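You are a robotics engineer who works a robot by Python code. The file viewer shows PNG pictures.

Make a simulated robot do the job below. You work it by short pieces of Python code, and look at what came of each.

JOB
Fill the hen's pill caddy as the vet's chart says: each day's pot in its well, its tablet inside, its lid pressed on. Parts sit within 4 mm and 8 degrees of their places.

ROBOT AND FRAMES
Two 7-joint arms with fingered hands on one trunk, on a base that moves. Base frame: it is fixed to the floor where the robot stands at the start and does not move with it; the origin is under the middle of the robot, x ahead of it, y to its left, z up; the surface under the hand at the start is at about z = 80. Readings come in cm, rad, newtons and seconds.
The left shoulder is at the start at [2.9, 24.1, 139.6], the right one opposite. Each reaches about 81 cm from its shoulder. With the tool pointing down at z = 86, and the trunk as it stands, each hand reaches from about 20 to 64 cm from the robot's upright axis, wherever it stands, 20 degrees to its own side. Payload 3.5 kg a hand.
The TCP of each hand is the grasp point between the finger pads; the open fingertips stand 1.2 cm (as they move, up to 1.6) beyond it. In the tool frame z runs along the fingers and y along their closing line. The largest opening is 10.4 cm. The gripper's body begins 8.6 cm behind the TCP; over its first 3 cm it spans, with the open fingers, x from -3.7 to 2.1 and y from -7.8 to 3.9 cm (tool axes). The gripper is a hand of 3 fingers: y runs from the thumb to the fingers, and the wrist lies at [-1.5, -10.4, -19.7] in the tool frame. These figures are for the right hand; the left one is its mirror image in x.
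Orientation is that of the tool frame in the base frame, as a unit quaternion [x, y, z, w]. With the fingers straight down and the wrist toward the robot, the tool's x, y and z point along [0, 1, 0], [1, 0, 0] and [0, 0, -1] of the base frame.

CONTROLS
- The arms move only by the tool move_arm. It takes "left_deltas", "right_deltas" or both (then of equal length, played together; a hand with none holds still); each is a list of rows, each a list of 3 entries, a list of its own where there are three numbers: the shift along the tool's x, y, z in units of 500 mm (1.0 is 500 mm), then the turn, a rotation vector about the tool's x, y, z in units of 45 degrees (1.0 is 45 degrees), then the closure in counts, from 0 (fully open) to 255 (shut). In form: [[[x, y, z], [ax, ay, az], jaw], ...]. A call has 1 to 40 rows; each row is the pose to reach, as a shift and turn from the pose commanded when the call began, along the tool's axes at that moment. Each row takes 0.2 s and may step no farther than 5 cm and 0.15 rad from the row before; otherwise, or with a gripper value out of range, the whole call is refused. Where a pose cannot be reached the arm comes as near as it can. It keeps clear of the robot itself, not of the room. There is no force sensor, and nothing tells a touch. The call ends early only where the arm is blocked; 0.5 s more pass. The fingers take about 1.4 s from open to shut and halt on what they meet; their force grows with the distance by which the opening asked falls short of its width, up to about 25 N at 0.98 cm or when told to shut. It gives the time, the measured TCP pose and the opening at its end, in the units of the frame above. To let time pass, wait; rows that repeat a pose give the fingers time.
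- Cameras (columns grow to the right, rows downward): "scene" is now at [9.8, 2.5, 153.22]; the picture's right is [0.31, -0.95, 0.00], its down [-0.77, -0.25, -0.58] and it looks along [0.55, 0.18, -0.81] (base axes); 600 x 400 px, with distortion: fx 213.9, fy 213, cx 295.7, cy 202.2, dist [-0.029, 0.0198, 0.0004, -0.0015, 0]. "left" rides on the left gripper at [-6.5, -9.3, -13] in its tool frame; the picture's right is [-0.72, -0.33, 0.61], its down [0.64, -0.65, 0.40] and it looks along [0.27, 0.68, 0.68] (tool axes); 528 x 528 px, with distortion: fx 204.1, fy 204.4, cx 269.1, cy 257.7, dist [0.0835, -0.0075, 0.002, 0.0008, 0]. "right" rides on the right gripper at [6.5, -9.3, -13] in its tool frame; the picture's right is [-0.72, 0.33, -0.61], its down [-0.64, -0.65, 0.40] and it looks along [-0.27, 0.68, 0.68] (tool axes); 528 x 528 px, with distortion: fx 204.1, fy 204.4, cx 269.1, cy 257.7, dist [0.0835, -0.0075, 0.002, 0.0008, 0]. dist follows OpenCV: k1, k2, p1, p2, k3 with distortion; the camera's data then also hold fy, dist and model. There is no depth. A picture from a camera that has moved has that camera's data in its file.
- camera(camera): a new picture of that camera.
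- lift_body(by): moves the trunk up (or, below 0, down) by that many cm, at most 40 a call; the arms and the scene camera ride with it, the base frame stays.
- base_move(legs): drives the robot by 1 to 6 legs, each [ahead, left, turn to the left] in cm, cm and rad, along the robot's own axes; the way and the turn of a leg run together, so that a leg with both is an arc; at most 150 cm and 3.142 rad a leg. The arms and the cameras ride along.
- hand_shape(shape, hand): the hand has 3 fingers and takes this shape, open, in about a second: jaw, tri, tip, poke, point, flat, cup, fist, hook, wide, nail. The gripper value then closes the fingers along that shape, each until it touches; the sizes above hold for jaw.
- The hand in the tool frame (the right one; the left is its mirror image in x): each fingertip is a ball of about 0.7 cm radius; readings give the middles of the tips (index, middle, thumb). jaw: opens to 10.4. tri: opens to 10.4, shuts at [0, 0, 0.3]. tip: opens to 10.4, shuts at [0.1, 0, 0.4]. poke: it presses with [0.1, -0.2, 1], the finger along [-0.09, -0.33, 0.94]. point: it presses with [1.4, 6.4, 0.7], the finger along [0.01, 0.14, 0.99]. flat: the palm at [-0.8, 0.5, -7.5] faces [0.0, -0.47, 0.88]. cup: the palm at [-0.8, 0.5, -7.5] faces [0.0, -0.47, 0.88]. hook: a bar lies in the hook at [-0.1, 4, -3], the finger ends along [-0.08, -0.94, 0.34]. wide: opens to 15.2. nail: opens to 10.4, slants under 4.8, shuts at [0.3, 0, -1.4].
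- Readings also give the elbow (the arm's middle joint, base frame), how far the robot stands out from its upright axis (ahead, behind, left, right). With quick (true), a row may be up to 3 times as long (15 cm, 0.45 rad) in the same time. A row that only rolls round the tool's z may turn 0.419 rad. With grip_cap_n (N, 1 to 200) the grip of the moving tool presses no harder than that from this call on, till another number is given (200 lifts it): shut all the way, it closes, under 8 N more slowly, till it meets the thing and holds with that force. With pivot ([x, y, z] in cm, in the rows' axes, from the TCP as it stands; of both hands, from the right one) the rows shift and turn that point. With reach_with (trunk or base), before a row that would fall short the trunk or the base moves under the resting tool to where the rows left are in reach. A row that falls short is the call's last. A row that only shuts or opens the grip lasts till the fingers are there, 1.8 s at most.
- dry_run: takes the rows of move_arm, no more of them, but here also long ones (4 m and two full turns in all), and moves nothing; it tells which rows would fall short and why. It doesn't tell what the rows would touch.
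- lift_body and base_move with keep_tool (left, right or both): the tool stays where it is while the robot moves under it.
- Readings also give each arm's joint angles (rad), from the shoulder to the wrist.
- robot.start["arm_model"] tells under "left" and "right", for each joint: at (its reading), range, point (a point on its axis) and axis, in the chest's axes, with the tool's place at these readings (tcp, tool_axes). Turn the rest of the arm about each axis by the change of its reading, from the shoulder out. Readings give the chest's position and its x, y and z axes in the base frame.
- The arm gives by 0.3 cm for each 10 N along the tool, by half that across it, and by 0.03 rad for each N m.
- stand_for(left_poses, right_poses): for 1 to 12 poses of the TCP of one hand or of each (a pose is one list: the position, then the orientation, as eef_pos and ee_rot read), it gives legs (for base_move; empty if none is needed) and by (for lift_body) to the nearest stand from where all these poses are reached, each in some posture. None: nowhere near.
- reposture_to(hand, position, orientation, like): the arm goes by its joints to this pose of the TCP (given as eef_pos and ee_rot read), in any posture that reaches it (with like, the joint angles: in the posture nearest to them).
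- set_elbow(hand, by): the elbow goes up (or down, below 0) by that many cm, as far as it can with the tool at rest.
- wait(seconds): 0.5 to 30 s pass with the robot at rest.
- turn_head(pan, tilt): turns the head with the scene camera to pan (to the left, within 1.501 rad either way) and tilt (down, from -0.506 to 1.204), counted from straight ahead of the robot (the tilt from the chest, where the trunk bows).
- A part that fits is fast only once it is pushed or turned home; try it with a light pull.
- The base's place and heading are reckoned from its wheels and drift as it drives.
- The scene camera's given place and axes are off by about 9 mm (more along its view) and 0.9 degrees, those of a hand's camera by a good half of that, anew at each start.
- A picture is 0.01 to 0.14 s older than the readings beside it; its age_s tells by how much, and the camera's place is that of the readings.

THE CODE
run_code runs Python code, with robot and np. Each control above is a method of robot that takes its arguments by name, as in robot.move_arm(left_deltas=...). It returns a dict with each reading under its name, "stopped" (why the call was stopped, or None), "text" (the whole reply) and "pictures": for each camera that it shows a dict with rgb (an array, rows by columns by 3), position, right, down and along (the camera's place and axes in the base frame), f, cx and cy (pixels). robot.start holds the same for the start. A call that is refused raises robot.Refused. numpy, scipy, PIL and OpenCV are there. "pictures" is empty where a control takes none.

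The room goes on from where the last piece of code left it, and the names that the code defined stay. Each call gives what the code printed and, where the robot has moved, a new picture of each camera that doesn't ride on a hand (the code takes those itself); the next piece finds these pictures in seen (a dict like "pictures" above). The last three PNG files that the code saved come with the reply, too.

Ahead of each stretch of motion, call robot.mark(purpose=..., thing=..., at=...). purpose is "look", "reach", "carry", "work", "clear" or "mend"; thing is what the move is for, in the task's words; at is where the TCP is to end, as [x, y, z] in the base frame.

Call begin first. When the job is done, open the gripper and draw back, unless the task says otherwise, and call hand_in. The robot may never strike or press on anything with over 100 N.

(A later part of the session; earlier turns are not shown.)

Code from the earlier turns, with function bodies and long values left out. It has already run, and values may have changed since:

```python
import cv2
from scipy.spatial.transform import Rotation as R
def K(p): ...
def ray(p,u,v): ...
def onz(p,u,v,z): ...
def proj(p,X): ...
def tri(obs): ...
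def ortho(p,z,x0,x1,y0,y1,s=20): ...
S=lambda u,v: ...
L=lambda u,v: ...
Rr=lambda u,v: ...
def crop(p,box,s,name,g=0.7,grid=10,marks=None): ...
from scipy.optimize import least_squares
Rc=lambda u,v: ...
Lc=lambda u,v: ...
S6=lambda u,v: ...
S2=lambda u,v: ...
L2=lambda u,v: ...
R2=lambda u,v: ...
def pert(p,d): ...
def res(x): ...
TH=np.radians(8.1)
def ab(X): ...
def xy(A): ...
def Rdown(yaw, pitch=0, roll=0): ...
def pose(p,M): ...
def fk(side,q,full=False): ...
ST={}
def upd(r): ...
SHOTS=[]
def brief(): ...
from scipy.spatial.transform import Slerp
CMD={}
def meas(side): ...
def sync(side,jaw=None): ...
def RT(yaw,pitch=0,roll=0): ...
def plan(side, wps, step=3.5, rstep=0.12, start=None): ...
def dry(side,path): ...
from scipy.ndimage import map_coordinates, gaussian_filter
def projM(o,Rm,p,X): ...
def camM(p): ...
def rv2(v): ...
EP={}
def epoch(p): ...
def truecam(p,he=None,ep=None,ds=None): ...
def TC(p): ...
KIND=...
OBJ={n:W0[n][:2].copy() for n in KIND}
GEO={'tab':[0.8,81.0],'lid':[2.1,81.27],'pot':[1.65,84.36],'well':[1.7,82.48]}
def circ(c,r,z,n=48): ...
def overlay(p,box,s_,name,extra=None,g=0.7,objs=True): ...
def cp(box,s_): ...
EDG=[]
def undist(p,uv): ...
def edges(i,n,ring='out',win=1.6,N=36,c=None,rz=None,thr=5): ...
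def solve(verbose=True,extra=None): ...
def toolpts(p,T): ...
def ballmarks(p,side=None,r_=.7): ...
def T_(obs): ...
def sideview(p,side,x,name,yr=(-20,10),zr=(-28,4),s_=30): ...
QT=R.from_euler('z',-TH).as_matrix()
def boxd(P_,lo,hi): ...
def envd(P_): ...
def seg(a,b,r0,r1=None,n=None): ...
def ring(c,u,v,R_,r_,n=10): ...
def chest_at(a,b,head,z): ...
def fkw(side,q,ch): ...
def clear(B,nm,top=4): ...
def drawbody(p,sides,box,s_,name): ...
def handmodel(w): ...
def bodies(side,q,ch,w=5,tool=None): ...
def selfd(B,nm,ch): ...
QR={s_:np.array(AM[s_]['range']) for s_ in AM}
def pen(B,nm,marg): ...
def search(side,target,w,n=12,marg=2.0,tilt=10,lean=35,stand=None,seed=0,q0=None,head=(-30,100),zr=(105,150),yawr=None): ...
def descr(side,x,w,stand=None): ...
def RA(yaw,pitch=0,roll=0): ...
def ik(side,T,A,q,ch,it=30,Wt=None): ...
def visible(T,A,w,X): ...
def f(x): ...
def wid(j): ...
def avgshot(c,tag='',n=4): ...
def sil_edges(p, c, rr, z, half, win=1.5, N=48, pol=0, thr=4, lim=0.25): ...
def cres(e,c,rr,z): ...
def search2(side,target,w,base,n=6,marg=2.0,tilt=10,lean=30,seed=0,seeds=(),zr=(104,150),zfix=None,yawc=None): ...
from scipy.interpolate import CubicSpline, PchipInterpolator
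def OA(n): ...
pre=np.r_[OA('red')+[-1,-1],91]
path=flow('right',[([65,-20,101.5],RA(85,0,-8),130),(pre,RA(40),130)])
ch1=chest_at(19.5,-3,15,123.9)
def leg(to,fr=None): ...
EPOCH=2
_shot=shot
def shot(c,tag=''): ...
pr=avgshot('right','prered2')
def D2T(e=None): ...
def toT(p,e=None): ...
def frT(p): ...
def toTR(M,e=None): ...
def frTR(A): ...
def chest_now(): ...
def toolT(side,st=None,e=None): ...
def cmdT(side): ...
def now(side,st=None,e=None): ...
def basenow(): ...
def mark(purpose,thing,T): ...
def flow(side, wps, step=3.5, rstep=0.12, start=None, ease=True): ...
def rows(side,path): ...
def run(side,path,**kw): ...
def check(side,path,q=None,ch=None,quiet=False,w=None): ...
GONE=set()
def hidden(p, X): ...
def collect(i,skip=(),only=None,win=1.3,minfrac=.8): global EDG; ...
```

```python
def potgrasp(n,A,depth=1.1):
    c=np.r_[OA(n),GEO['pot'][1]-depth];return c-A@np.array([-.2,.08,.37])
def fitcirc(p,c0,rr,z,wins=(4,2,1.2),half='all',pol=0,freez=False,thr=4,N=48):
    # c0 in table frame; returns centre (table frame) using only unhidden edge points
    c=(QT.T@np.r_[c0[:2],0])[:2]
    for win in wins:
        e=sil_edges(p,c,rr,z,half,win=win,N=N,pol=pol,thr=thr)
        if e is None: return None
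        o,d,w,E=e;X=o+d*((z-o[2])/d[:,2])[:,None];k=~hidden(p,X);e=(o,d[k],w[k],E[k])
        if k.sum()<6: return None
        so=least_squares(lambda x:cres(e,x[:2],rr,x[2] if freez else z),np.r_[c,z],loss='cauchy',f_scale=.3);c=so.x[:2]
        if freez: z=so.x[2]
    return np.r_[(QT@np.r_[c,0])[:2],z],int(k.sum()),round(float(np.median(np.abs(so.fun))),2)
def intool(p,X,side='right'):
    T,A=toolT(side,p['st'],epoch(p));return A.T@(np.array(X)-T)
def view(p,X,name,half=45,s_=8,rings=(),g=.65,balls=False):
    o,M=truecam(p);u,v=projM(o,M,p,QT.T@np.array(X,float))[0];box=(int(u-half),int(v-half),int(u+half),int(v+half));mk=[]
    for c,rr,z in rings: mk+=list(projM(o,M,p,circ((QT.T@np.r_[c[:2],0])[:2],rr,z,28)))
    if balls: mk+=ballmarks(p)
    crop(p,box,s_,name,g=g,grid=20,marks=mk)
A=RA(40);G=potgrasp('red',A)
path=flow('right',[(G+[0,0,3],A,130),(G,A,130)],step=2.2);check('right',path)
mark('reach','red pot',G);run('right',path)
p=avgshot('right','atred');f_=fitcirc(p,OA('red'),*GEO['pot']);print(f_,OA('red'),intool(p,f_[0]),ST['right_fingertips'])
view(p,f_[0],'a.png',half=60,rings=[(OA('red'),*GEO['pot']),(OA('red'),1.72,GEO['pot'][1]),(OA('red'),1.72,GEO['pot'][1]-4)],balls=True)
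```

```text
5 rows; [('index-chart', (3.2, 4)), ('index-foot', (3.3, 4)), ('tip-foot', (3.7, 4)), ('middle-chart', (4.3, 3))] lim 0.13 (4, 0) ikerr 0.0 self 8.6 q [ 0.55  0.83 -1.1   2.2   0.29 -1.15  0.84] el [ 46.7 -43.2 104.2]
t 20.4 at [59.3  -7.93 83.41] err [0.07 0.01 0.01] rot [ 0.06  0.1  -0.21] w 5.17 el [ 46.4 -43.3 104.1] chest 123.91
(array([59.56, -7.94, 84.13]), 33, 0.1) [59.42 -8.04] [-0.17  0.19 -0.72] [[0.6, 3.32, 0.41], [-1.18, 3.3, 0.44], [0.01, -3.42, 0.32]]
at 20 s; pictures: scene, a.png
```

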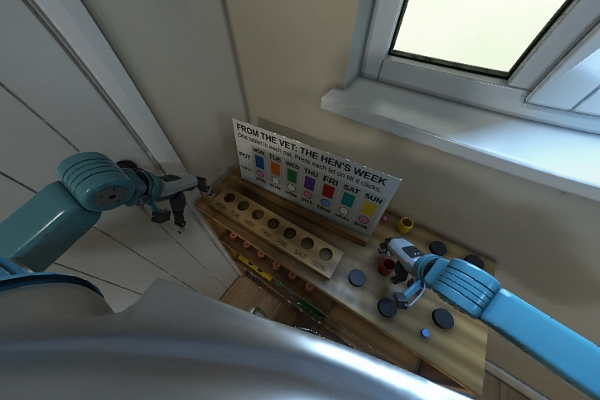

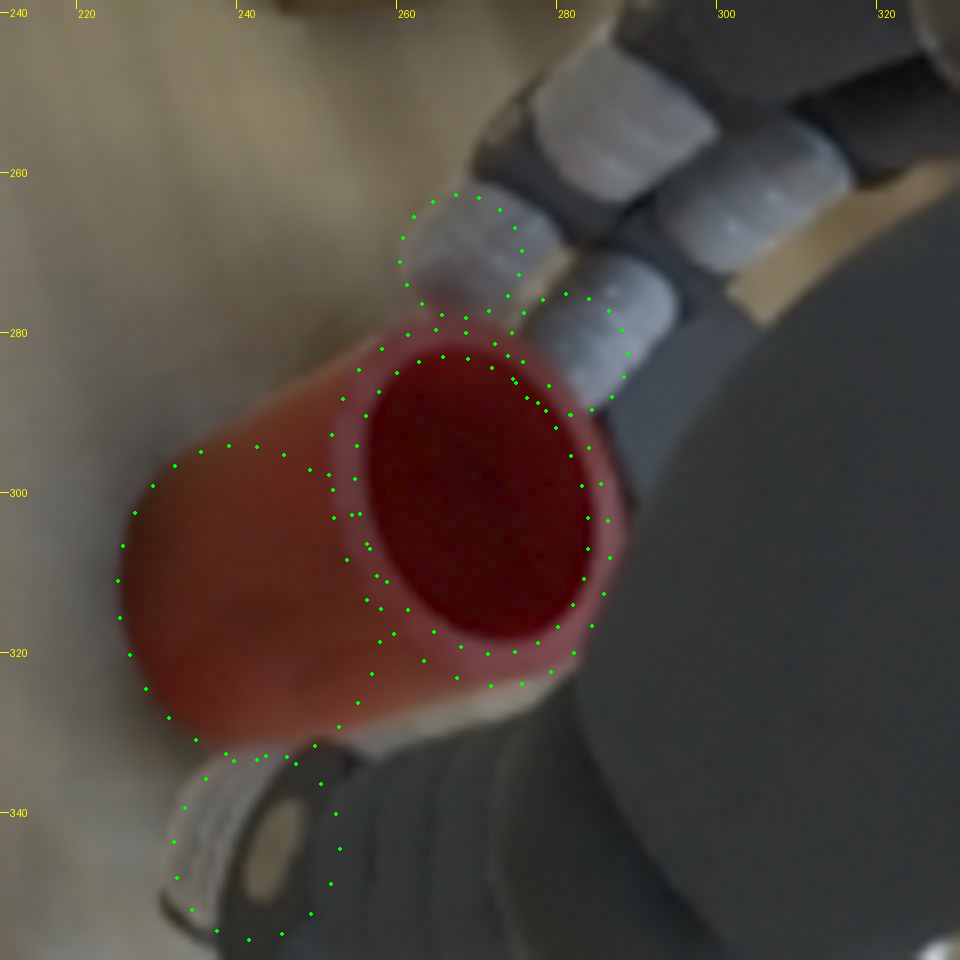

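```python
i=len(SHOTS)-1
for win in(2.5,1.3):
    g=collect(i,win=win);solve(win<2)
print(g)
GONE.add('red')
T,A=cmdT('right')
run('right',[(T,A,255)],grip_cap_n=10)
p=avgshot('right','red closed');f_=fitcirc(p,OA('red'),*GEO['pot']);print(f_,OA('red'),intool(p,f_[0]),ST['right_fingertips'])
view(p,f_[0],'a.png',half=60,rings=[(f_[0],*GEO['pot']),(f_[0],1.76,GEO['pot'][1]),(f_[0],1.76,GEO['pot'][1]-4)],balls=True)
```

```text
cost 221.87273578330874 n 5721
scene [-0.42  0.24 -1.16  0.03 -0.43  0.15] +- [0.14 0.17 0.19 0.1  0.12 0.13]
left [-0.07 -0.54 -0.41 -0.21 -0.08 -0.19] +- [0.16 0.13 0.16 0.13 0.13 0.12]
right [ 0.07 -0.02  0.67  0.53  0.22 -0.21] +- [0.14 0.09 0.14 0.11 0.08 0.11]
{'tab': (array([ 0.77, 80.88]), np.float64(0.21)), 'pot': (array([ 1.43, 84.16]), np.float64(0.21)), 'well': (array([ 1.85, 82.45]), np.float64(0.21))} {0: array([0.17, 0.03, 0.03]), 2: array([-0.12,  0.22,  0.36])}
ds rms [0.04 0.04 0.03 0.06 0.04 0.09]
['sun 0.1/0.2', 'sat 0.0/0.1']
t 22.1 at [59.25 -7.95 83.45] err [ 0.07 -0.    0.05] rot [ 0.06  0.1  -0.21] w 2.7 el [ 46.4 -43.3 104.1] chest 123.91
(array([59.44, -8.09, 84.16]), 27, 0.1) [59.43 -8.05] [-0.23  0.05 -0.71] [[0.6, 2.01, 0.44], [-1.12, 2.15, 0.45], [0.01, -2.31, 0.31]]
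at 22 s; pictures: scene, a.png
```

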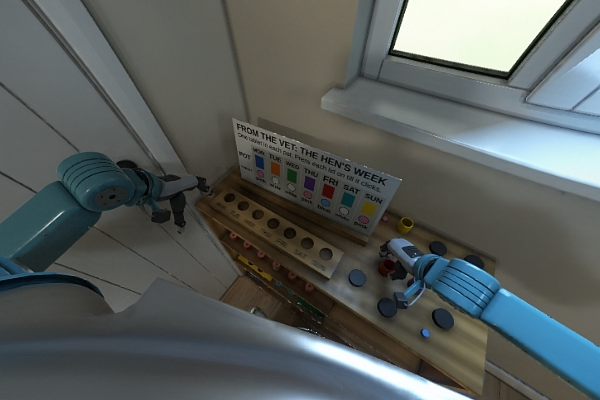

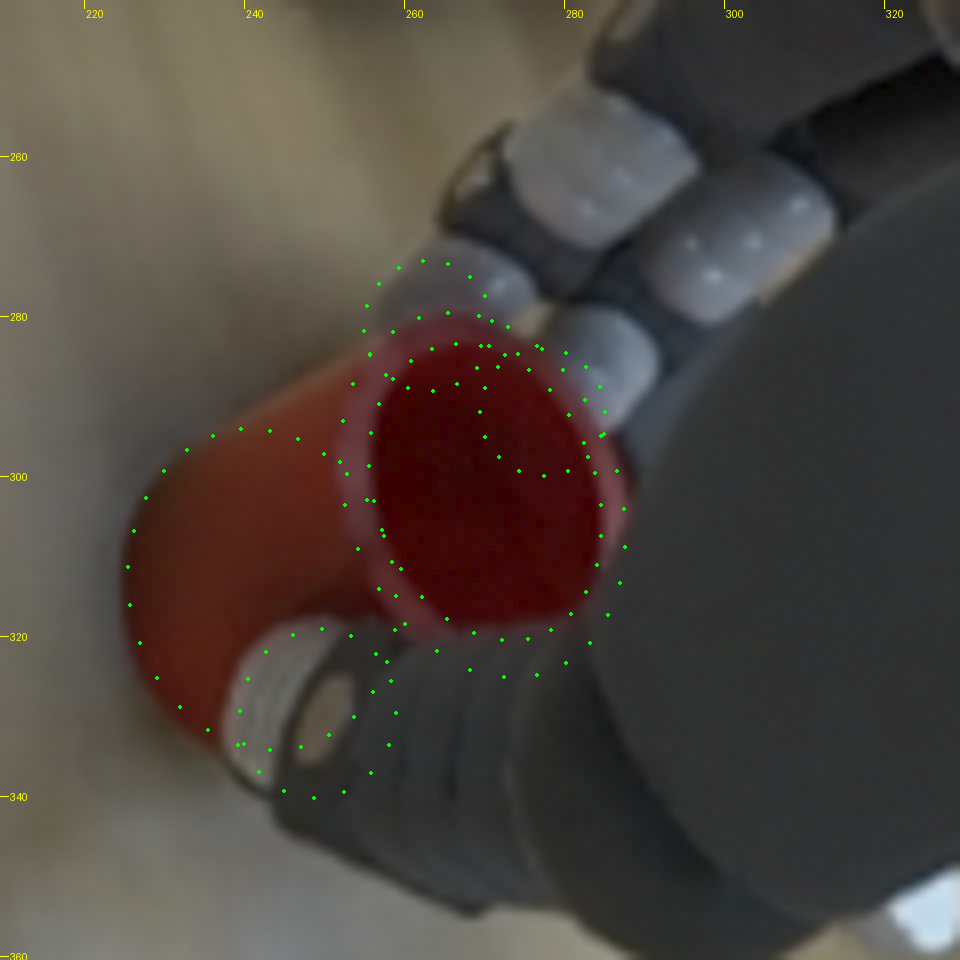

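```python
def cylfit(p,T0,ax0,rr,h_,rin=None,wins=(2.5,1.5,1.2),zsig=.03,tsig=.06,pol='chroma',side='right'):
    # pose of a held cylinder: T0 = top centre (table frame), ax0 = up axis
    o,M=truecam(p);o=QT@o;M=QT@M;x=np.zeros(5);e1=np.cross(ax0,[0,1.,0]);e1/=np.linalg.norm(e1);e2=np.cross(ax0,e1)
    if 'sp' not in p: sil_edges(p,(QT.T@T0)[:2],rr,T0[2],'all')
    def geo(x):
        Q=rv2(x[3]*e1+x[4]*e2);return T0+x[:3],Q@ax0,Q@e1,Q@e2
    def pts(x,sel=None,dr=0):
        c,ax,u,v=geo(x);t=np.arange(48)*np.pi/24;rad=np.cos(t)[:,None]*u+np.sin(t)[:,None]*v;out=[]
        out.append(c+(rr+dr)*rad);out.append(c-h_*ax+(rr+dr)*rad)
        w=o-c;w=w-ax*(w@ax);D=np.linalg.norm(w);w/=D;s_=np.cross(ax,w);cs=rr/D;sn=np.sqrt(1-cs*cs);hh=np.linspace(.12,.88,10)[:,None]*h_
        for sg in(1,-1): out.append(c-hh*ax+(rr+dr)*(cs*w+sg*sn*s_))
        out.append(c+((rin or rr)+dr)*rad)
        f_=rad@w-cs;kind=np.r_[np.where(f_<-.15,1,0),np.where(f_>.15,2,0),np.full(20,3),np.full(48,4) if rin else np.where(f_>.15,5,0)]
        tan=np.concatenate([np.cross(ax,rad)]*2+[np.tile(ax,(20,1))]+[np.cross(ax,rad)])
        return np.concatenate(out),kind,tan
    for win in wins:
        X,kind,tan=pts(x);uv=projM(o,M,p,X);tg=projM(o,M,p,X+.01*tan)-uv;nr=np.stack([tg[:,1],-tg[:,0]],1);nr/=np.linalg.norm(nr,axis=1)[:,None]
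        nr*=np.sign(np.sum((projM(o,M,p,pts(x,dr=.02)[0])-uv)*nr,1))[:,None]
        d=X-o;Xn=X-.9*d/np.linalg.norm(d,axis=1)[:,None];ok=(kind>0)&~hidden(p,Xn@QT)
        ts=np.arange(-win-.5,win+.51,.1);Q=uv[:,None]+ts[None,:,None]*nr[:,None]
        pr=np.stack([map_coordinates(p['sp'][k],[Q[...,1],Q[...,0]],order=3,mode='nearest',prefilter=False) for k in range(3)],-1)
        df=pr[:,10:]-pr[:,:-10];g=np.linalg.norm(df,axis=-1)
        if pol==1: g=df.sum(-1)/1.7*np.where(kind==5,-1,1)[:,None]
        tt=ts[5:-5];k=g.argmax(1);ok&=(k>0)&(k<len(tt)-1)&(g.max(1)>4);E=uv+tt[k][:,None]*nr
        def res(x):
            r=np.sum((projM(o,M,p,pts(x)[0])-E)*nr,1)[ok];r=np.sign(r)*np.sqrt(np.log1p((r/.35)**2))*.35/.25/2
            return np.r_[r,x[2]/zsig,x[3:]/tsig]
        x=least_squares(res,x,diff_step=None,x_scale=[.1,.1,.1,.02,.02]).x
    c,ax,_,_=geo(x);r=np.sum((projM(o,M,p,pts(x)[0])-E)*nr,1)
    p['fitmarks']=list(projM(o,M,p,pts(x)[0])[ok])
    return c,ax,{int(k):(int((ok&(kind==k)).sum()),round(float(np.median(r[ok&(kind==k)])),2)) for k in set(kind[ok])}
RP=1.76
c,ax,info=cylfit(p,f_[0],np.array([0,0,1.]),RP,4.0,GEO['pot'][0]);print(c,np.degrees(ax[:2]),info)
T,A=toolT('right');HOLD=(A.T@(c-T),A.T@ax);print(HOLD)
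def held(side='right',st=None): T,A=toolT(side,st);return T+A@HOLD[0],A@HOLD[1]
def overwell(well,A,gap):
    return np.r_[OA(well),GEO['well'][1]+gap]-A@(HOLD[0]-4.0*HOLD[1])
A=cmdT('right')[1];H=overwell('fri',A,.6);T=cmdT('right')[0]
path=flow('right',[(T+[0,0,2.5],A,255),(T+[-2,5,5.5],A,255),(H+[0,-4,2.6],A,255),(H+[0,0,1],A,255),(H,A,255)],step=3.5);check('right',path,w=3)
mark('carry','red pot',overwell('fri',A,-1.5));run('right',path)
p=avgshot('right','red over');i=len(SHOTS)-1
c0,ax0=held();c,ax,info=cylfit(p,c0,ax0,RP,4.0,GEO['pot'][0]);print('pot',c,c-c0,np.degrees(ax[:2]),info,'bottom',c-4*ax)
for n in('sat','fri','thu','wed'): print(n,OA(n),fitcirc(p,OA(n),*GEO['well'],half='near' if n=='fri' else 'all'))
view(p,c-3*ax,'a.png',half=60,rings=[(OA(n),*GEO['well']) for n in('fri','thu','sat')]+[((c-4*ax)[:2],RP,(c-4*ax)[2])])
```

```text
[59.4  -8.09 84.18] [1.33 0.25] {1: (13, -0.14), 2: (18, -0.38), 3: (10, -0.07), 4: (27, -0.2)}
(array([-0.2 ,  0.03, -0.73]), array([-0.01,  0.02, -1.  ]))
11 rows; [('middle-chart', (3.4, 2)), ('index-chart', (3.9, 1)), ('index-foot', (5.0, 0)), ('tip-chart', (5.0, 2))] lim 0.2 (4, 1) ikerr 0.0 self 2.3 q [ 0.77 -0.09 -1.29  1.61  0.11 -1.47  0.94] el [ 47.9 -16.  100.8]
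t 24.7 at [53.44 19.21 86.52] err [ 0.01 -0.1   0.21] rot [-0.1   0.06 -0.32] w 2.67 el [ 50.3 -16.1 102.7] chest 123.92
pot [53.35 19.09 87.27] [-0.23  0.01  0.01] [0.3  0.48] {1: (13, -0.18), 2: (19, -0.01), 3: (9, -0.18), 4: (26, -0.08)} bottom [53.33 19.05 83.27]
sat [53.54 13.19] (array([53.43, 13.43, 82.45]), 48, 0.1)
fri [53.49 19.16] (array([53.38, 19.37, 82.45]), 18, 0.1)
thu [53.45 25.12] (array([53.34, 25.31, 82.45]), 48, 0.1)
wed [53.4  31.08] (array([53.28, 31.25, 82.45]), 48, 0.09)
at 25 s; pictures: scene, a.png
```

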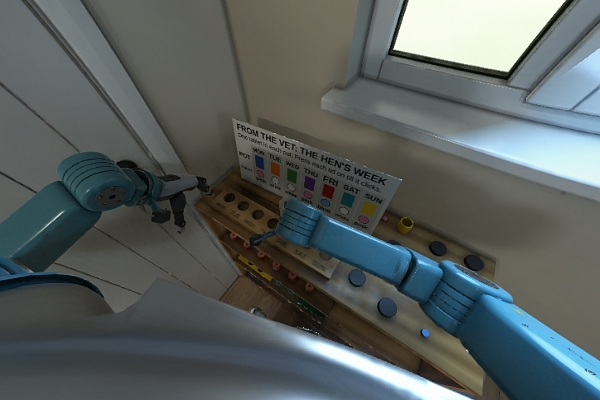

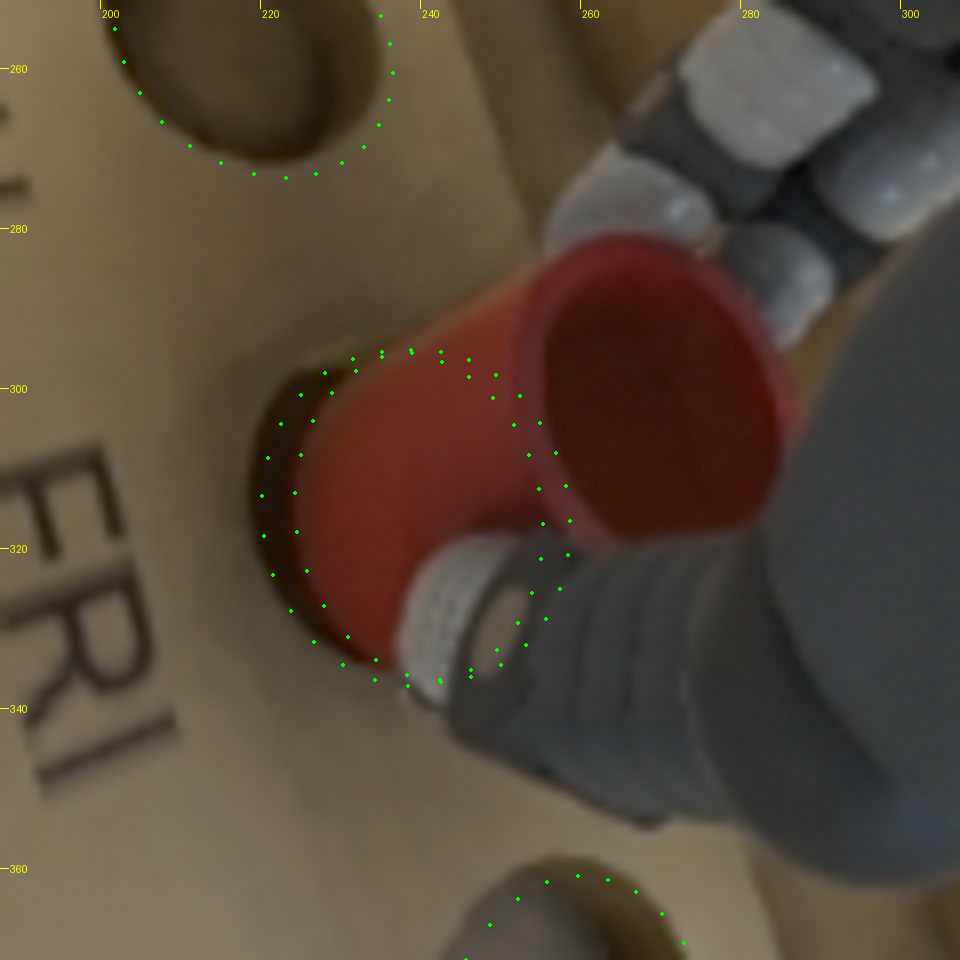

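```python
for p_ in SHOTS[-6:]:
    if p_['cam']=='right':
        st=p_['st'];A_=R.from_quat(st['right_ee_rot']).as_matrix();o,M=camM(p_);print(A_.T@(o-st['right_eef_pos']),np.degrees(R.from_matrix(A_.T@M).as_rotvec()))
WELLS=['mon','tue','wed','thu','fri','sat','sun'];FULL=set()
def wellnow(p,well,verbose=True):
    # the well's place as seen in this picture, from its own near arc and the free neighbours
    k=WELLS.index(well);ds_=[];ws=[]
    for j in range(max(0,k-2),min(7,k+3)):
        n=WELLS[j]
        if n in FULL: continue
        f_=fitcirc(p,OA(n),*GEO['well'],half='near' if n==well else 'all',wins=(3.5,2,1.2))
        if f_ is None or f_[2]>.3 or f_[1]<(10 if n==well else 30): continue
        ds_.append(f_[0][:2]-OA(n));ws.append([1,1,.3][abs(j-k)])
        if verbose: print(' ',n,ds_[-1],f_[1:],end=';')
    return OA(well)+np.average(ds_,0,ws)
def alignpot(well,name='a.png'):
    global HOLD
    p=avgshot('right','over '+well);c0,ax0=held();c,ax,info=cylfit(p,c0,ax0,RP,4.0,GEO['pot'][0]);bt=c-4*ax
    T,A=toolT('right');HOLD=(A.T@(c-T),A.T@ax);w=wellnow(p,well);d=w-bt[:2]
    print('\n pot moved',c-c0,'tilt',np.degrees(ax[:2]),info,'gap',round(bt[2]-GEO['well'][1],2),'corr',d)
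    view(p,c-3*ax,name,half=45,rings=[(w,*GEO['well']),(bt[:2],RP,bt[2])])
    return d,bt[2]-GEO['well'][1]
T,A=cmdT('right')
run('right',[(T+[.05,.32,-.3],A,255),(T+[.05,.32,-.55],A,255)])
d,gap=alignpot('fri')
```

```text
[  6.4   -9.41 -13.  ] [-38.92  47.93 134.43]
[  6.5   -9.3  -13.06] [-39.03  47.93 134.34]
[  6.52  -9.3  -13.06] [-39.06  47.96 134.34]
[  6.58  -9.22 -12.87] [-38.91  47.9  134.25]
t 25.4 at [53.56 19.74 85.92] err [0.08 0.11 0.16] rot [ 0.    0.   -0.21] w 2.67 el [ 50.7 -15.7 103.7] chest 123.95
  wed [-0.22  0.05] (48, 0.2);  thu [-0.22  0.14] (48, 0.1);  fri [-0.21  0.2 ] (18, 0.07);  sat [-0.22  0.28] (48, 0.1);  sun [-0.23  0.33] (39, 0.1);
 pot moved [0.06 0.04 0.  ] tilt [4.56 3.37] {1: (6, -0.23), 2: (7, -0.41), 3: (9, 0.19), 4: (16, -0.08)} gap 0.23 corr [-0.17 -0.05]
at 25 s; pictures: scene, a.png
```

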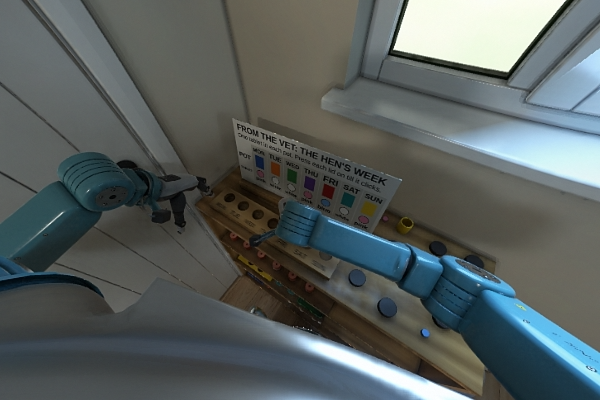

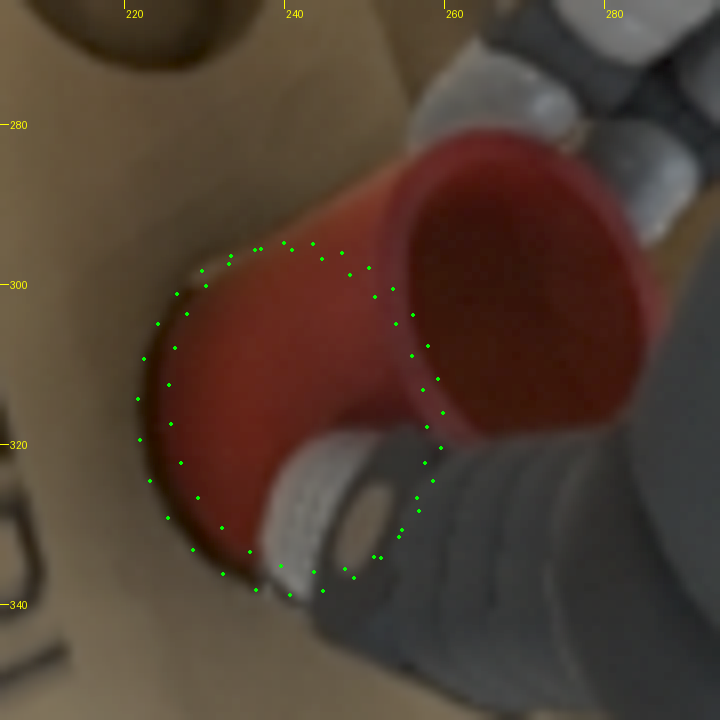

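```python
def feats(p,win,skip=()):
    out=[];gone=p.setdefault('gone',set(GONE))
    for n in OBJ:
        if n in skip or n in gone or n in ROUGH: continue
        rr,z=GEO[KIND[n]];half='far' if KIND[n]=='lid' else 'all'
        if n in ZOBJ: z=ZOBJ[n]
        e=sil_edges(p,OBJ[n],rr,z,half,win=win,N=36,thr=5,pol=1 if KIND[n]=='lid' else 0)
        if e is None: continue
        o,d,w,E=e;X=o+d*((z-o[2])/d[:,2])[:,None]
        if np.linalg.norm(X.mean(0)-o)>48 and p['cam']!='scene': continue
        k=~hidden(p,X)
        if k.sum()<(11 if KIND[n]=='lid' else 27): continue
        out.append((n,np.c_[undist(p,E[k]),np.ones(k.sum())],w[k],rr,z))
    return out
ROUGH={'teal','green','bluepot','orange'};ZOBJ={}
def localize(p,skip=(),wins=(3.5,2,1.2),sig=(.1,.003),verbose=True,near=None):
    for win in wins:
        F=feats(p,win,skip)
        if not F: print('no features');return
        def res(ds,raw=False):
            o,M=truecam(p,ds=ds);r=[]
            for n,nx,w,rr,z in F:
                d=nx@M.T;X=o+d*((z-o[2])/d[:,2])[:,None];e=(np.linalg.norm(X[:,:2]-OBJ[n],axis=1)-rr)*w
                if raw: r.append(f'{n} {np.median(np.abs(e)):.2f}');continue
                wt=(1 if KIND[n]=='well' else .5)*(1 if near is None else 1/(1+(np.linalg.norm(OA(n)-near)/14)**2))
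                r.append(np.sign(e)*np.sqrt(np.log1p((e/.4)**2))*.4/.2/np.sqrt(len(e)/6)*wt)
            return r if raw else np.concatenate(r+[ds[:3]/sig[0],ds[3:]/sig[1]])
        p['ds']=least_squares(res,p.get('ds',np.zeros(6)),x_scale=[.1]*3+[.003]*3).x
    if verbose: print('loc',p['ds']*[1,1,1,57.3,57.3,57.3],res(p['ds'],True))
def camT(p): o,M=truecam(p);return QT@o,QT@M
def cylfit(p,T0,ax0,rr,h_,rin=None,wins=(2.5,1.5,1.2),zsig=.03,tsig=.04,pol='chroma',xsig=1.):
    o,M=camT(p);x=np.zeros(5);e1=np.cross(ax0,[0,1.,0]);e1/=np.linalg.norm(e1);e2=np.cross(ax0,e1)
    if 'sp' not in p:
        from scipy.ndimage import spline_filter
        p.setdefault('g',p['rgb']*1.);p['sp']=[spline_filter(p['g'][...,k].astype(float),3) for k in range(3)]
    def geo(x):
        Q=rv2(x[3]*e1+x[4]*e2);return T0+x[:3],Q@ax0,Q@e1,Q@e2
    def pts(x,dr=0):
        c,ax,u,v=geo(x);t=np.arange(48)*np.pi/24;rad=np.cos(t)[:,None]*u+np.sin(t)[:,None]*v;out=[]
        out.append(c+(rr+dr)*rad);out.append(c-h_*ax+(rr+dr)*rad)
        w=o-c;w=w-ax*(w@ax);D=np.linalg.norm(w);w/=D;s_=np.cross(ax,w);cs=rr/D;sn=np.sqrt(1-cs*cs);hh=np.linspace(.12,.88,10)[:,None]*h_
        for sg in(1,-1): out.append(c-hh*ax+(rr+dr)*(cs*w+sg*sn*s_))
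        out.append(c+((rin or rr)+dr)*rad)
        f_=rad@w-cs;kind=np.r_[np.where(f_<-.15,1,0),np.where(f_>.15,2,0),np.full(20,3 if h_>2 else 0),np.full(48,4) if rin else np.where(f_>.15,5,0)]
        tan=np.concatenate([np.cross(ax,rad)]*2+[np.tile(ax,(20,1))]+[np.cross(ax,rad)])
        return np.concatenate(out),kind,tan
    for win in wins:
        X,kind,tan=pts(x);uv=projM(o,M,p,X);tg=projM(o,M,p,X+.01*tan)-uv;nr=np.stack([tg[:,1],-tg[:,0]],1);nr/=np.linalg.norm(nr,axis=1)[:,None]
        nr*=np.sign(np.sum((projM(o,M,p,pts(x,dr=.02)[0])-uv)*nr,1))[:,None]
        d=X-o;Xn=X-.9*d/np.linalg.norm(d,axis=1)[:,None];ok=(kind>0)&~hidden(p,Xn@QT)
        ts=np.arange(-win-.5,win+.51,.1);Q=uv[:,None]+ts[None,:,None]*nr[:,None]
        pr=np.stack([map_coordinates(p['sp'][k],[Q[...,1],Q[...,0]],order=3,mode='nearest',prefilter=False) for k in range(3)],-1)
        df=pr[:,10:]-pr[:,:-10];g=np.linalg.norm(df,axis=-1)
        if pol==1: g=df.sum(-1)/1.7*np.where(kind==5,-1,1)[:,None]
        if pol=='chroma':
            g[kind==4]=df.sum(-1)[kind==4]/1.7
            cc=o+0;ci=projM(o,M,p,geo(x)[0]-geo(x)[1]*h_*.5+rr*.9*(lambda w:w/np.linalg.norm(w))((o-geo(x)[0])*[1,1,0]))[0]
            col=np.median(p['g'][int(ci[1])-3:int(ci[1])+4,int(ci[0])-3:int(ci[0])+4].reshape(-1,3),0) if PCOL is None else np.array(PCOL,float)
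            bg=np.array([1.25,1.,.65]);dv=col-bg*(col@bg)/(bg@bg);dv/=np.linalg.norm(dv);k_=(kind==2)|(kind==3);g[k_]=-(df@dv)[k_]*1.5
        tt=ts[5:-5];k=g.argmax(1);ok&=(k>0)&(k<len(tt)-1)&(g.max(1)>3);E=uv+tt[k][:,None]*nr
        def res(x):
            r=np.sum((projM(o,M,p,pts(x)[0])-E)*nr,1)[ok];r=np.sign(r)*np.sqrt(np.log1p((r/.35)**2))*.35/.25/2
            return np.r_[r,x[:2]/xsig,x[2]/zsig,x[3:]/tsig]
        x=least_squares(res,x,x_scale=[.1,.1,.1,.02,.02]).x
    c,ax,_,_=geo(x);r=np.sum((projM(o,M,p,pts(x)[0])-E)*nr,1)
    p['fitmarks']=list(projM(o,M,p,pts(x)[0])[ok])
    return c,ax,{int(k):(int((ok&(kind==k)).sum()),round(float(np.median(r[ok&(kind==k)])),2)) for k in set(kind[ok])}
PCOL=None
def sethold(p,c,ax):
    global HC
    o,M=camT(p);HC=(M.T@(c-o),M.T@ax)
def heldin(p): o,M=camT(p);return o+M@HC[0],M@HC[1]
print([(i,p['tag']) for i,p in enumerate(SHOTS)][16:])
pc=SHOTS[17];pc['gone']={'red'};localize(pc)
c,ax,info=cylfit(pc,np.r_[OA('red'),GEO['pot'][1]],np.array([0,0,1.]),RP,4.0,GEO['pot'][0]);print(c,np.degrees(ax[:2]),info);sethold(pc,c,ax)
for p in SHOTS[18:]:
    localize(p,skip=['fri'],near=OA('fri'));c0,ax0=heldin(p);c,ax,info=cylfit(p,c0,ax0,RP,4.0,GEO['pot'][0]);bt=c-4*ax
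    print('moved',c-c0,'tilt',np.degrees(ax[:2]),info,'bottom',bt,'corr',OA('fri')-bt[:2],'gap',bt[2]-GEO['well'][1])
view(p,c-3*ax,'a.png',half=45,s_=10,rings=[(OA('fri'),*GEO['well']),(bt[:2],RP,bt[2])])
```

```text
[(16, 'atred'), (17, 'red closed'), (18, 'red over'), (19, 'over fri')]
loc [ 0.   -0.08 -0.05 -0.03  0.03  0.14] ['lidA 0.61', 'lidB 0.48', 'lidE 0.21', 'lidF 0.10', 'lidG 0.22', 'purple 0.23', 'sun 0.19', 'sat 0.10', 'fri 0.10']
[59.35 -8.16 84.19] [1.78 1.09] {1: (13, -0.2), 2: (17, -0.18), 3: (10, 0.55), 4: (26, -0.29)}
loc [ 0.1  -0.2   0.05 -0.01 -0.04 -0.02] ['sun 0.20', 'sat 0.20', 'thu 0.10', 'wed 0.10', 'tue 0.10', 'mon 0.10']
moved [-0.05 -0.05  0.02] tilt [0.2  2.31] {1: (12, -0.2), 2: (12, -0.15), 3: (10, -0.0), 4: (23, -0.1)} bottom [53.57 18.74 83.18] corr [-0.07  0.41] gap 0.7277735579646247
loc [ 0.11 -0.2   0.17  0.04 -0.07 -0.01] ['sun 0.19', 'sat 0.18', 'thu 0.10', 'wed 0.10', 'tue 0.10', 'mon 0.10']
moved [-0.05 -0.05  0.02] tilt [0.74 2.19] {1: (10, -0.17), 2: (14, -0.15), 3: (10, 0.06), 4: (22, -0.11)} bottom [53.58 19.11 82.66] corr [-0.09  0.05] gap 0.21105329660417738
at 25 s; pictures: a.png
```

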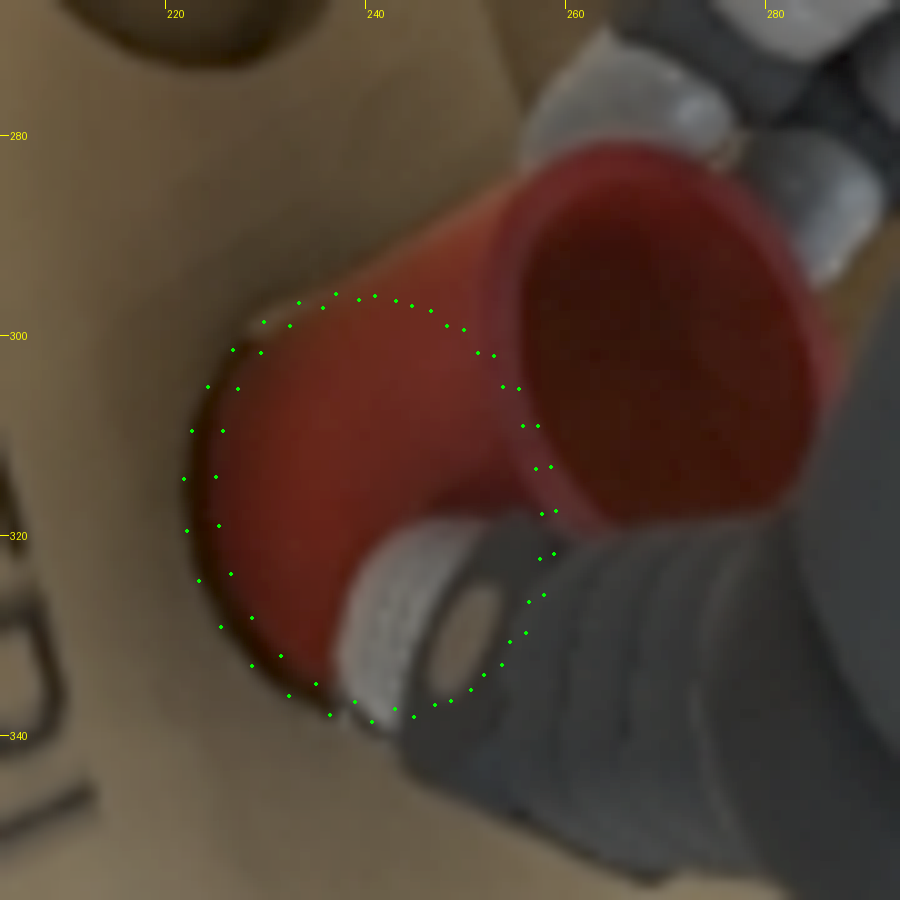

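```python
sethold(p,c,ax)
def alignpot(well,name='a.png'):
    p=avgshot('right','over '+well);localize(p,skip=[well],near=OA(well),verbose=False)
    c0,ax0=heldin(p);c,ax,info=cylfit(p,c0,ax0,RP,4.0,GEO['pot'][0]);bt=c-4*ax;d=OA(well)-bt[:2]
    print('ds',p['ds'][:3],'moved',c-c0,'tilt',np.degrees(ax[:2]),info,'top',c,'corr',d,'gap',round(bt[2]-GEO['well'][1],2))
    view(p,c-2.5*ax,name,half=45,rings=[(OA(well),*GEO['well']),(bt[:2],RP,bt[2]),(c[:2],GEO['pot'][0],c[2])])
    return d,bt[2]-GEO['well'][1],c,ax,p
T,A=cmdT('right')
run('right',[(T+[-.06,.05,-.15],A,255),(T+[-.06,.05,-.45],A,255),(T+[-.06,.05,-.75],A,255)])
d,gap,c,ax,p=alignpot('fri')
```

```text
t 26.4 at [53.46 19.61 85.13] err [ 0.04 -0.07  0.12] rot [ 0.    0.   -0.21] w 2.67 el [ 51.6 -15.8 104.4] chest 123.88
ds [ 0.05 -0.11 -0.03] moved [-0.   -0.01 -0.  ] tilt [-0.78  1.98] {1: (12, -0.01), 2: (4, 0.46), 3: (10, 0.07), 4: (23, -0.01)} top [53.56 19.29 85.78] corr [-0.12  0.01] gap -0.67
at 26 s; pictures: scene, a.png
```

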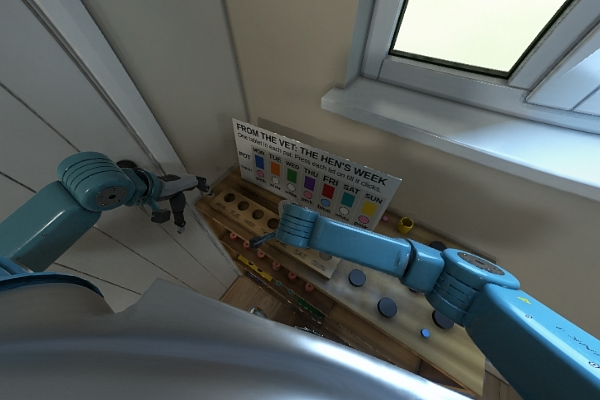

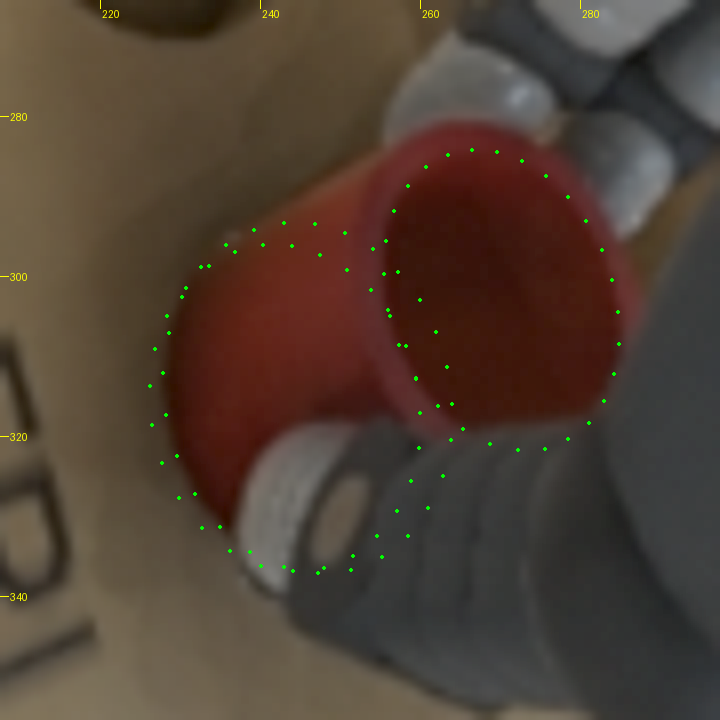

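```python
T,A=cmdT('right');T=T+[-.04,-.05,0]
run('right',[(T+[0,0,-.45],A,255),(T+[0,0,-.85],A,255)])
p=avgshot('right','fri down');localize(p,skip=['fri'],near=OA('fri'),verbose=False);c0,ax0=heldin(p)
f_=fitcirc(p,c0,GEO['pot'][0],c0[2]);print(c0,f_)
mark('clear','red pot',T+[0,-3,3])
T=cmdT('right')[0]
run('right',[(T,A,150)]+flow('right',[(T+[0,0,2.5],A,135),(T+[.3,-3,4.5],A,130)],step=2.2,start=(T,A,150)))
p=avgshot('right','fri placed');localize(p,skip=['fri'],near=OA('fri'))
print(fitcirc(p,OA('fri'),GEO['pot'][0],84.95),fitcirc(p,OA('fri'),GEO['pot'][0],84.95,freez=True),OA('fri'))
view(p,np.r_[OA('fri'),84],'a.png',half=45,rings=[(OA('fri'),*GEO['well']),(OA('fri'),GEO['pot'][0],84.95)])
```

```text
t 27.1 at [53.47 19.5  84.54] err [ 0.09 -0.13  0.38] rot [ 0.16  0.05 -0.21] w 2.86 el [ 51.3 -16.  104.1] chest 123.89
[53.52 19.18 85.26] (array([53.53, 19.12, 85.26]), 25, 0.09)
t 29.4 at [53.68 16.57 88.66] err [ 0.   -0.06 -0.  ] rot [ 0.06  0.1  -0.21] w 4.91 el [ 53.8 -18.1 105.8] chest 123.91
loc [ 0.08 -0.16  0.02  0.07 -0.03 -0.08] ['sun 0.20', 'thu 0.10', 'wed 0.10', 'tue 0.10', 'mon 0.20']
(array([53.74, 19.18, 84.95]), 48, 0.32) (array([53.49, 19.11, 85.36]), 48, 0.09) [53.49 19.16]
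at 29 s; pictures: scene, a.png
```

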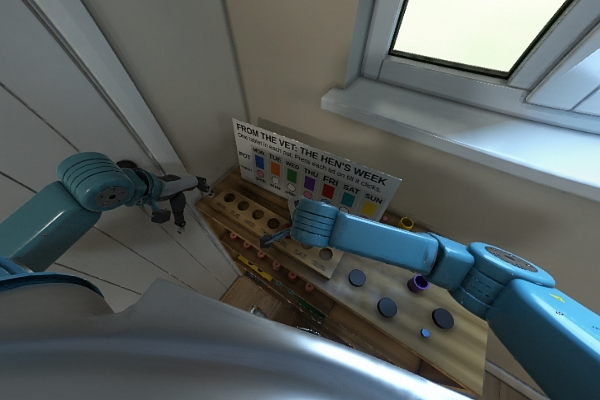

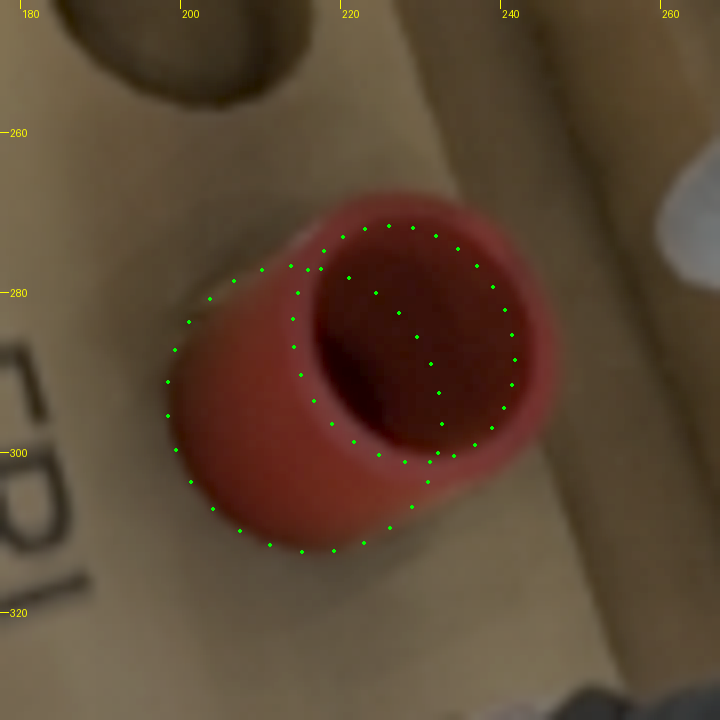

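```python
ZP=85.33;GONE.add('fri');FULL.add('fri')
KIND['p_fri']='pot';OBJ['p_fri']=(QT.T@np.r_[53.5,19.12,0])[:2];ZOBJ['p_fri']=ZP
A=RA(45);G=potgrasp('purple',A);T=cmdT('right')[0]
path=flow('right',[(T+[1.5,-10,1],A,130),(G+[-1,4,5.5],A,130),(G+[0,0,2.6],A,130)],step=4);check('right',path)
mark('reach','purple pot',G);run('right',path)
def locate(n,tag=None,z=None,name='a.png',wins=(4,2,1.2),loc=True,half=None):
    p=avgshot('right',tag or 'pre '+n)
    if loc: localize(p,skip=[n],near=OA(n),verbose=False)
    k=KIND[n];rr,z0=GEO[k];z=z or z0
    f_=fitcirc(p,OA(n),rr,z,wins=wins,half=half or ('far' if k=='lid' else 'all'),pol=1 if k=='lid' else 0)
    ds=p.get('ds',np.zeros(6));print('ds',ds*[1,1,1,57.3,57.3,57.3],n,'map',OA(n),'seen',f_)
    view(p,np.r_[OA(n),z],name,half=45,rings=[(OA(n),rr,z)]);return p,f_
p,f_=locate('purple')
```

```text
10 rows; [('middle-chart', (3.7, 5)), ('tip-chart', (4.8, 5)), ('index-chart', (5.1, 5)), ('tip-foot', (5.9, 5))] lim 0.12 (4, 7) ikerr 0.0 self 6.2 q [ 0.91  1.23 -1.48  2.32  0.42 -0.82  0.92] el [ 47.2 -50.3 115. ]
t 31.8 at [ 59.2 -16.2  86. ] err [-0.12 -0.12 -0.03] rot [ 0.15  0.05 -0.08] w 4.94 el [ 47.  -50.4 115.3] chest 124.0
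ds [ 0.02  0.01  0.16  0.09 -0.03 -0.03] purple map [ 59.52 -16.16] seen (array([ 59.53, -16.15,  84.16]), 38, 0.11)
at 32 s; pictures: scene, a.png
```

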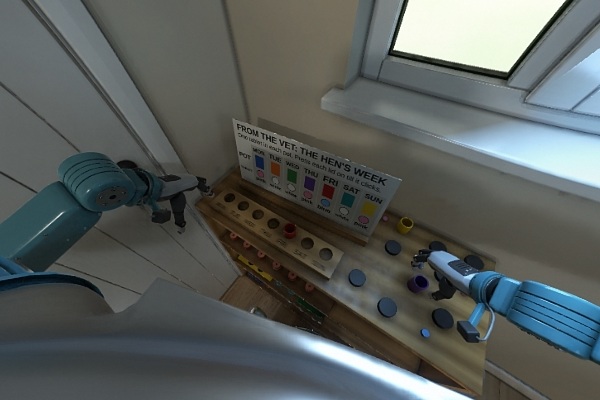

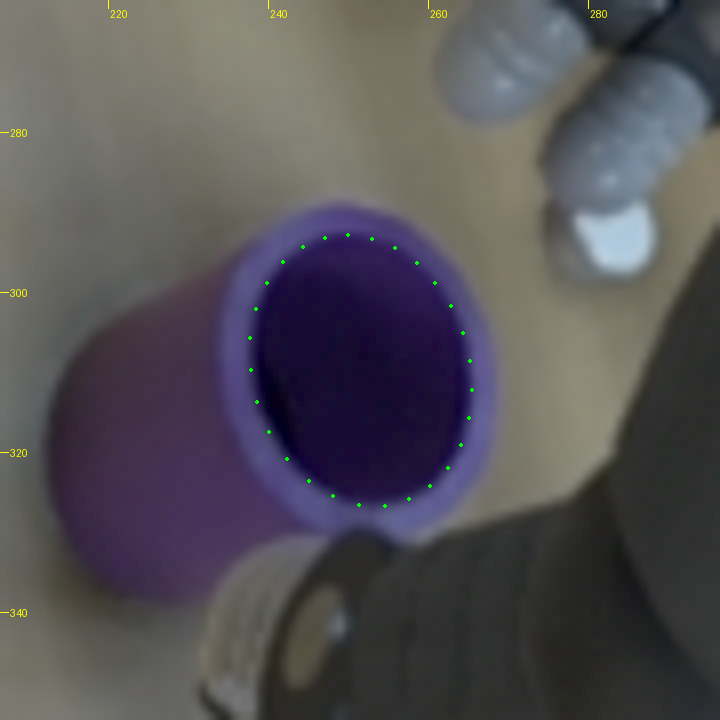

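```python
for rp,hh in((1.76,4.0),(1.76,4.1),(1.8,4.0)):
    c,ax,info=cylfit(p,np.r_[OA('purple'),GEO['pot'][1]],np.array([0,0,1.]),rp,hh,GEO['pot'][0]);print(rp,hh,c,np.degrees(ax[:2]),info)
def takepot(n,G,A,extra=()):
    run('right',flow('right',list(extra)+[(G,A,130)],step=1.5)+[(G,A,255)],grip_cap_n=10)
    GONE.add(n);p=avgshot('right',n+' closed');localize(p,near=OA(n),verbose=False)
    c,ax,info=cylfit(p,np.r_[OA(n),GEO['pot'][1]],np.array([0,0,1.]),RP,4.0,GEO['pot'][0],wins=(3.5,2,1.2));sethold(p,c,ax)
    global HOLD
    T,A_=cmdT('right');HOLD=(A_.T@(c-p['ds'][:3]@QT.T*0-T),A_.T@np.array([0,0,1.]))
    print('ds',p['ds'][:3],'pot',c,'map',OA(n),'tilt',np.degrees(ax[:2]),info,'in tool',HOLD[0],ST['right_fingertips'])
    view(p,c-1.5*ax,'b.png',half=45,rings=[(c[:2],GEO['pot'][0],c[2]),((c-4*ax)[:2],RP,(c-4*ax)[2])]);return p
takepot('purple',G,A)
assert 2.3<ST['right_gripper_width']<3.4
T=cmdT('right')[0];A2=RA(50);H=overwell('thu',A2,.4)+[-.05,.12,0]
path=flow('right',[(T+[0,0,2.8],A,255),(T+[-2,8,6.5],A,255),(H+[0,-6,4.3],A2,255),(H+[0,-.5,3],A2,255),(H,A2,255)],step=4);check('right',path,w=3)
mark('carry','purple pot',overwell('thu',A2,-1.2));run('right',path)
d,gap,c,ax,p=alignpot('thu')
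```

```text
1.76 4.0 [ 59.53 -16.15  84.16] [-0.82  0.15] {1: (18, -0.09), 2: (10, -0.01), 3: (2, 0.59), 4: (38, 0.0)}
1.76 4.1 [ 59.53 -16.15  84.16] [-0.9  -0.12] {1: (18, -0.05), 2: (10, 0.08), 3: (2, 0.6), 4: (38, -0.0)}
1.8 4.0 [ 59.53 -16.16  84.15] [-0.49 -0.08] {1: (17, 0.25), 2: (9, 0.38), 3: (1, 0.47), 4: (38, -0.07)}
t 34.0 at [ 59.29 -16.07  83.54] err [-0.03  0.01  0.11] rot [ 0.15  0.05 -0.19] w 2.83 el [ 47.1 -50.  113.8] chest 124.0
ds [ 0.08 -0.06  0.13] pot [ 59.53 -16.17  84.15] map [ 59.52 -16.16] tilt [0.01 0.3 ] {1: (14, -0.01), 2: (8, 0.18), 3: (3, -0.22), 4: (28, 0.03)} in tool [-0.21  0.08 -0.73] [[0.57, 2.2, 0.46], [-1.05, 2.15, 0.36], [-0.01, -2.11, 0.31]]
14 rows; [('middle-chart', (4.7, 4)), ('tip-foot', (5.4, 13)), ('middle-foot', (5.5, 13)), ('index-chart', (5.9, 3))] lim 0.1 (4, 2) ikerr 0.0 self 1.7 q [ 1.04 -0.21 -1.52  1.34  0.4  -1.21  1.  ] el [ 51.2 -11.4 106.9]
t 37.2 at [53.23 25.32 86.21] err [0.04 0.01 0.09] rot [-0.06  0.15 -0.  ] w 2.77 el [ 52.2 -11.5 107.8] chest 123.96
ds [-0.02 -0.15  0.12] moved [0.05 0.04 0.03] tilt [1.82 1.09] {1: (12, -0.26), 2: (16, -0.15), 3: (10, 0.02), 4: (24, -0.17)} top [53.43 24.99 87.01] corr [0.15 0.2 ] gap 0.56
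at 37 s; pictures: scene, b.png, a.png
```

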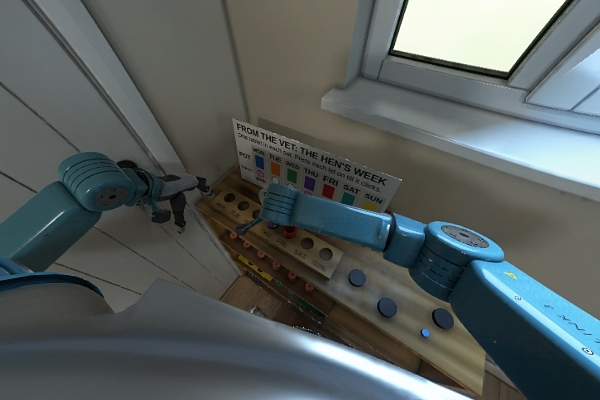

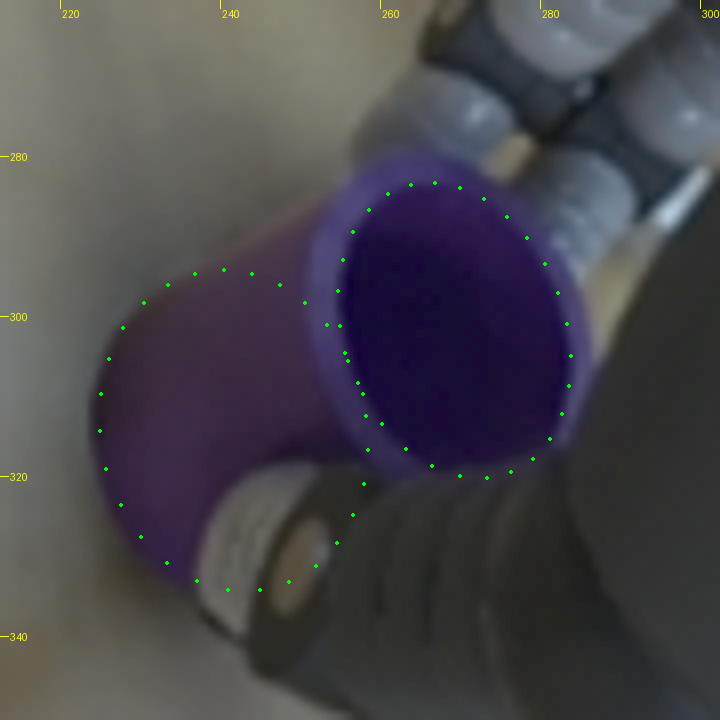

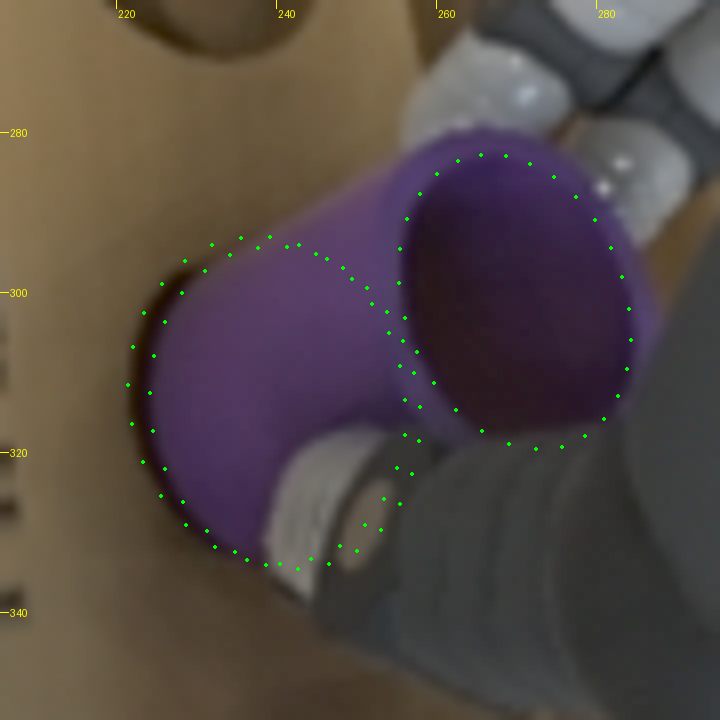

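```python
sethold(p,c,ax)
def enter(well,d,gap,deep=.45):
    T,A=cmdT('right');T=T+[d[0],d[1],-gap]
    run('right',[(T+[0,0,min(gap,.35)],A,255),(T+[0,0,.05],A,255),(T+[0,0,-.2],A,255),(T+[0,0,-deep],A,255)])
    return alignpot(well)
d,gap,c,ax,p=enter('thu',[.1,.17],gap)
```

```text
t 38.3 at [53.37 25.44 85.14] err [ 0.09 -0.04  0.03] rot [ 0.09  0.21 -0.  ] w 2.77 el [ 51.7 -11.5 107.8] chest 123.96
ds [ 0.01 -0.09  0.02] moved [ 0.02 -0.01 -0.01] tilt [-0.76  0.  ] {1: (13, 0.1), 2: (8, 0.4), 3: (10, -0.2), 4: (24, -0.0)} top [53.54 25.2  85.85] corr [-0.15 -0.09] gap -0.6
at 38 s; pictures: scene, a.png
```

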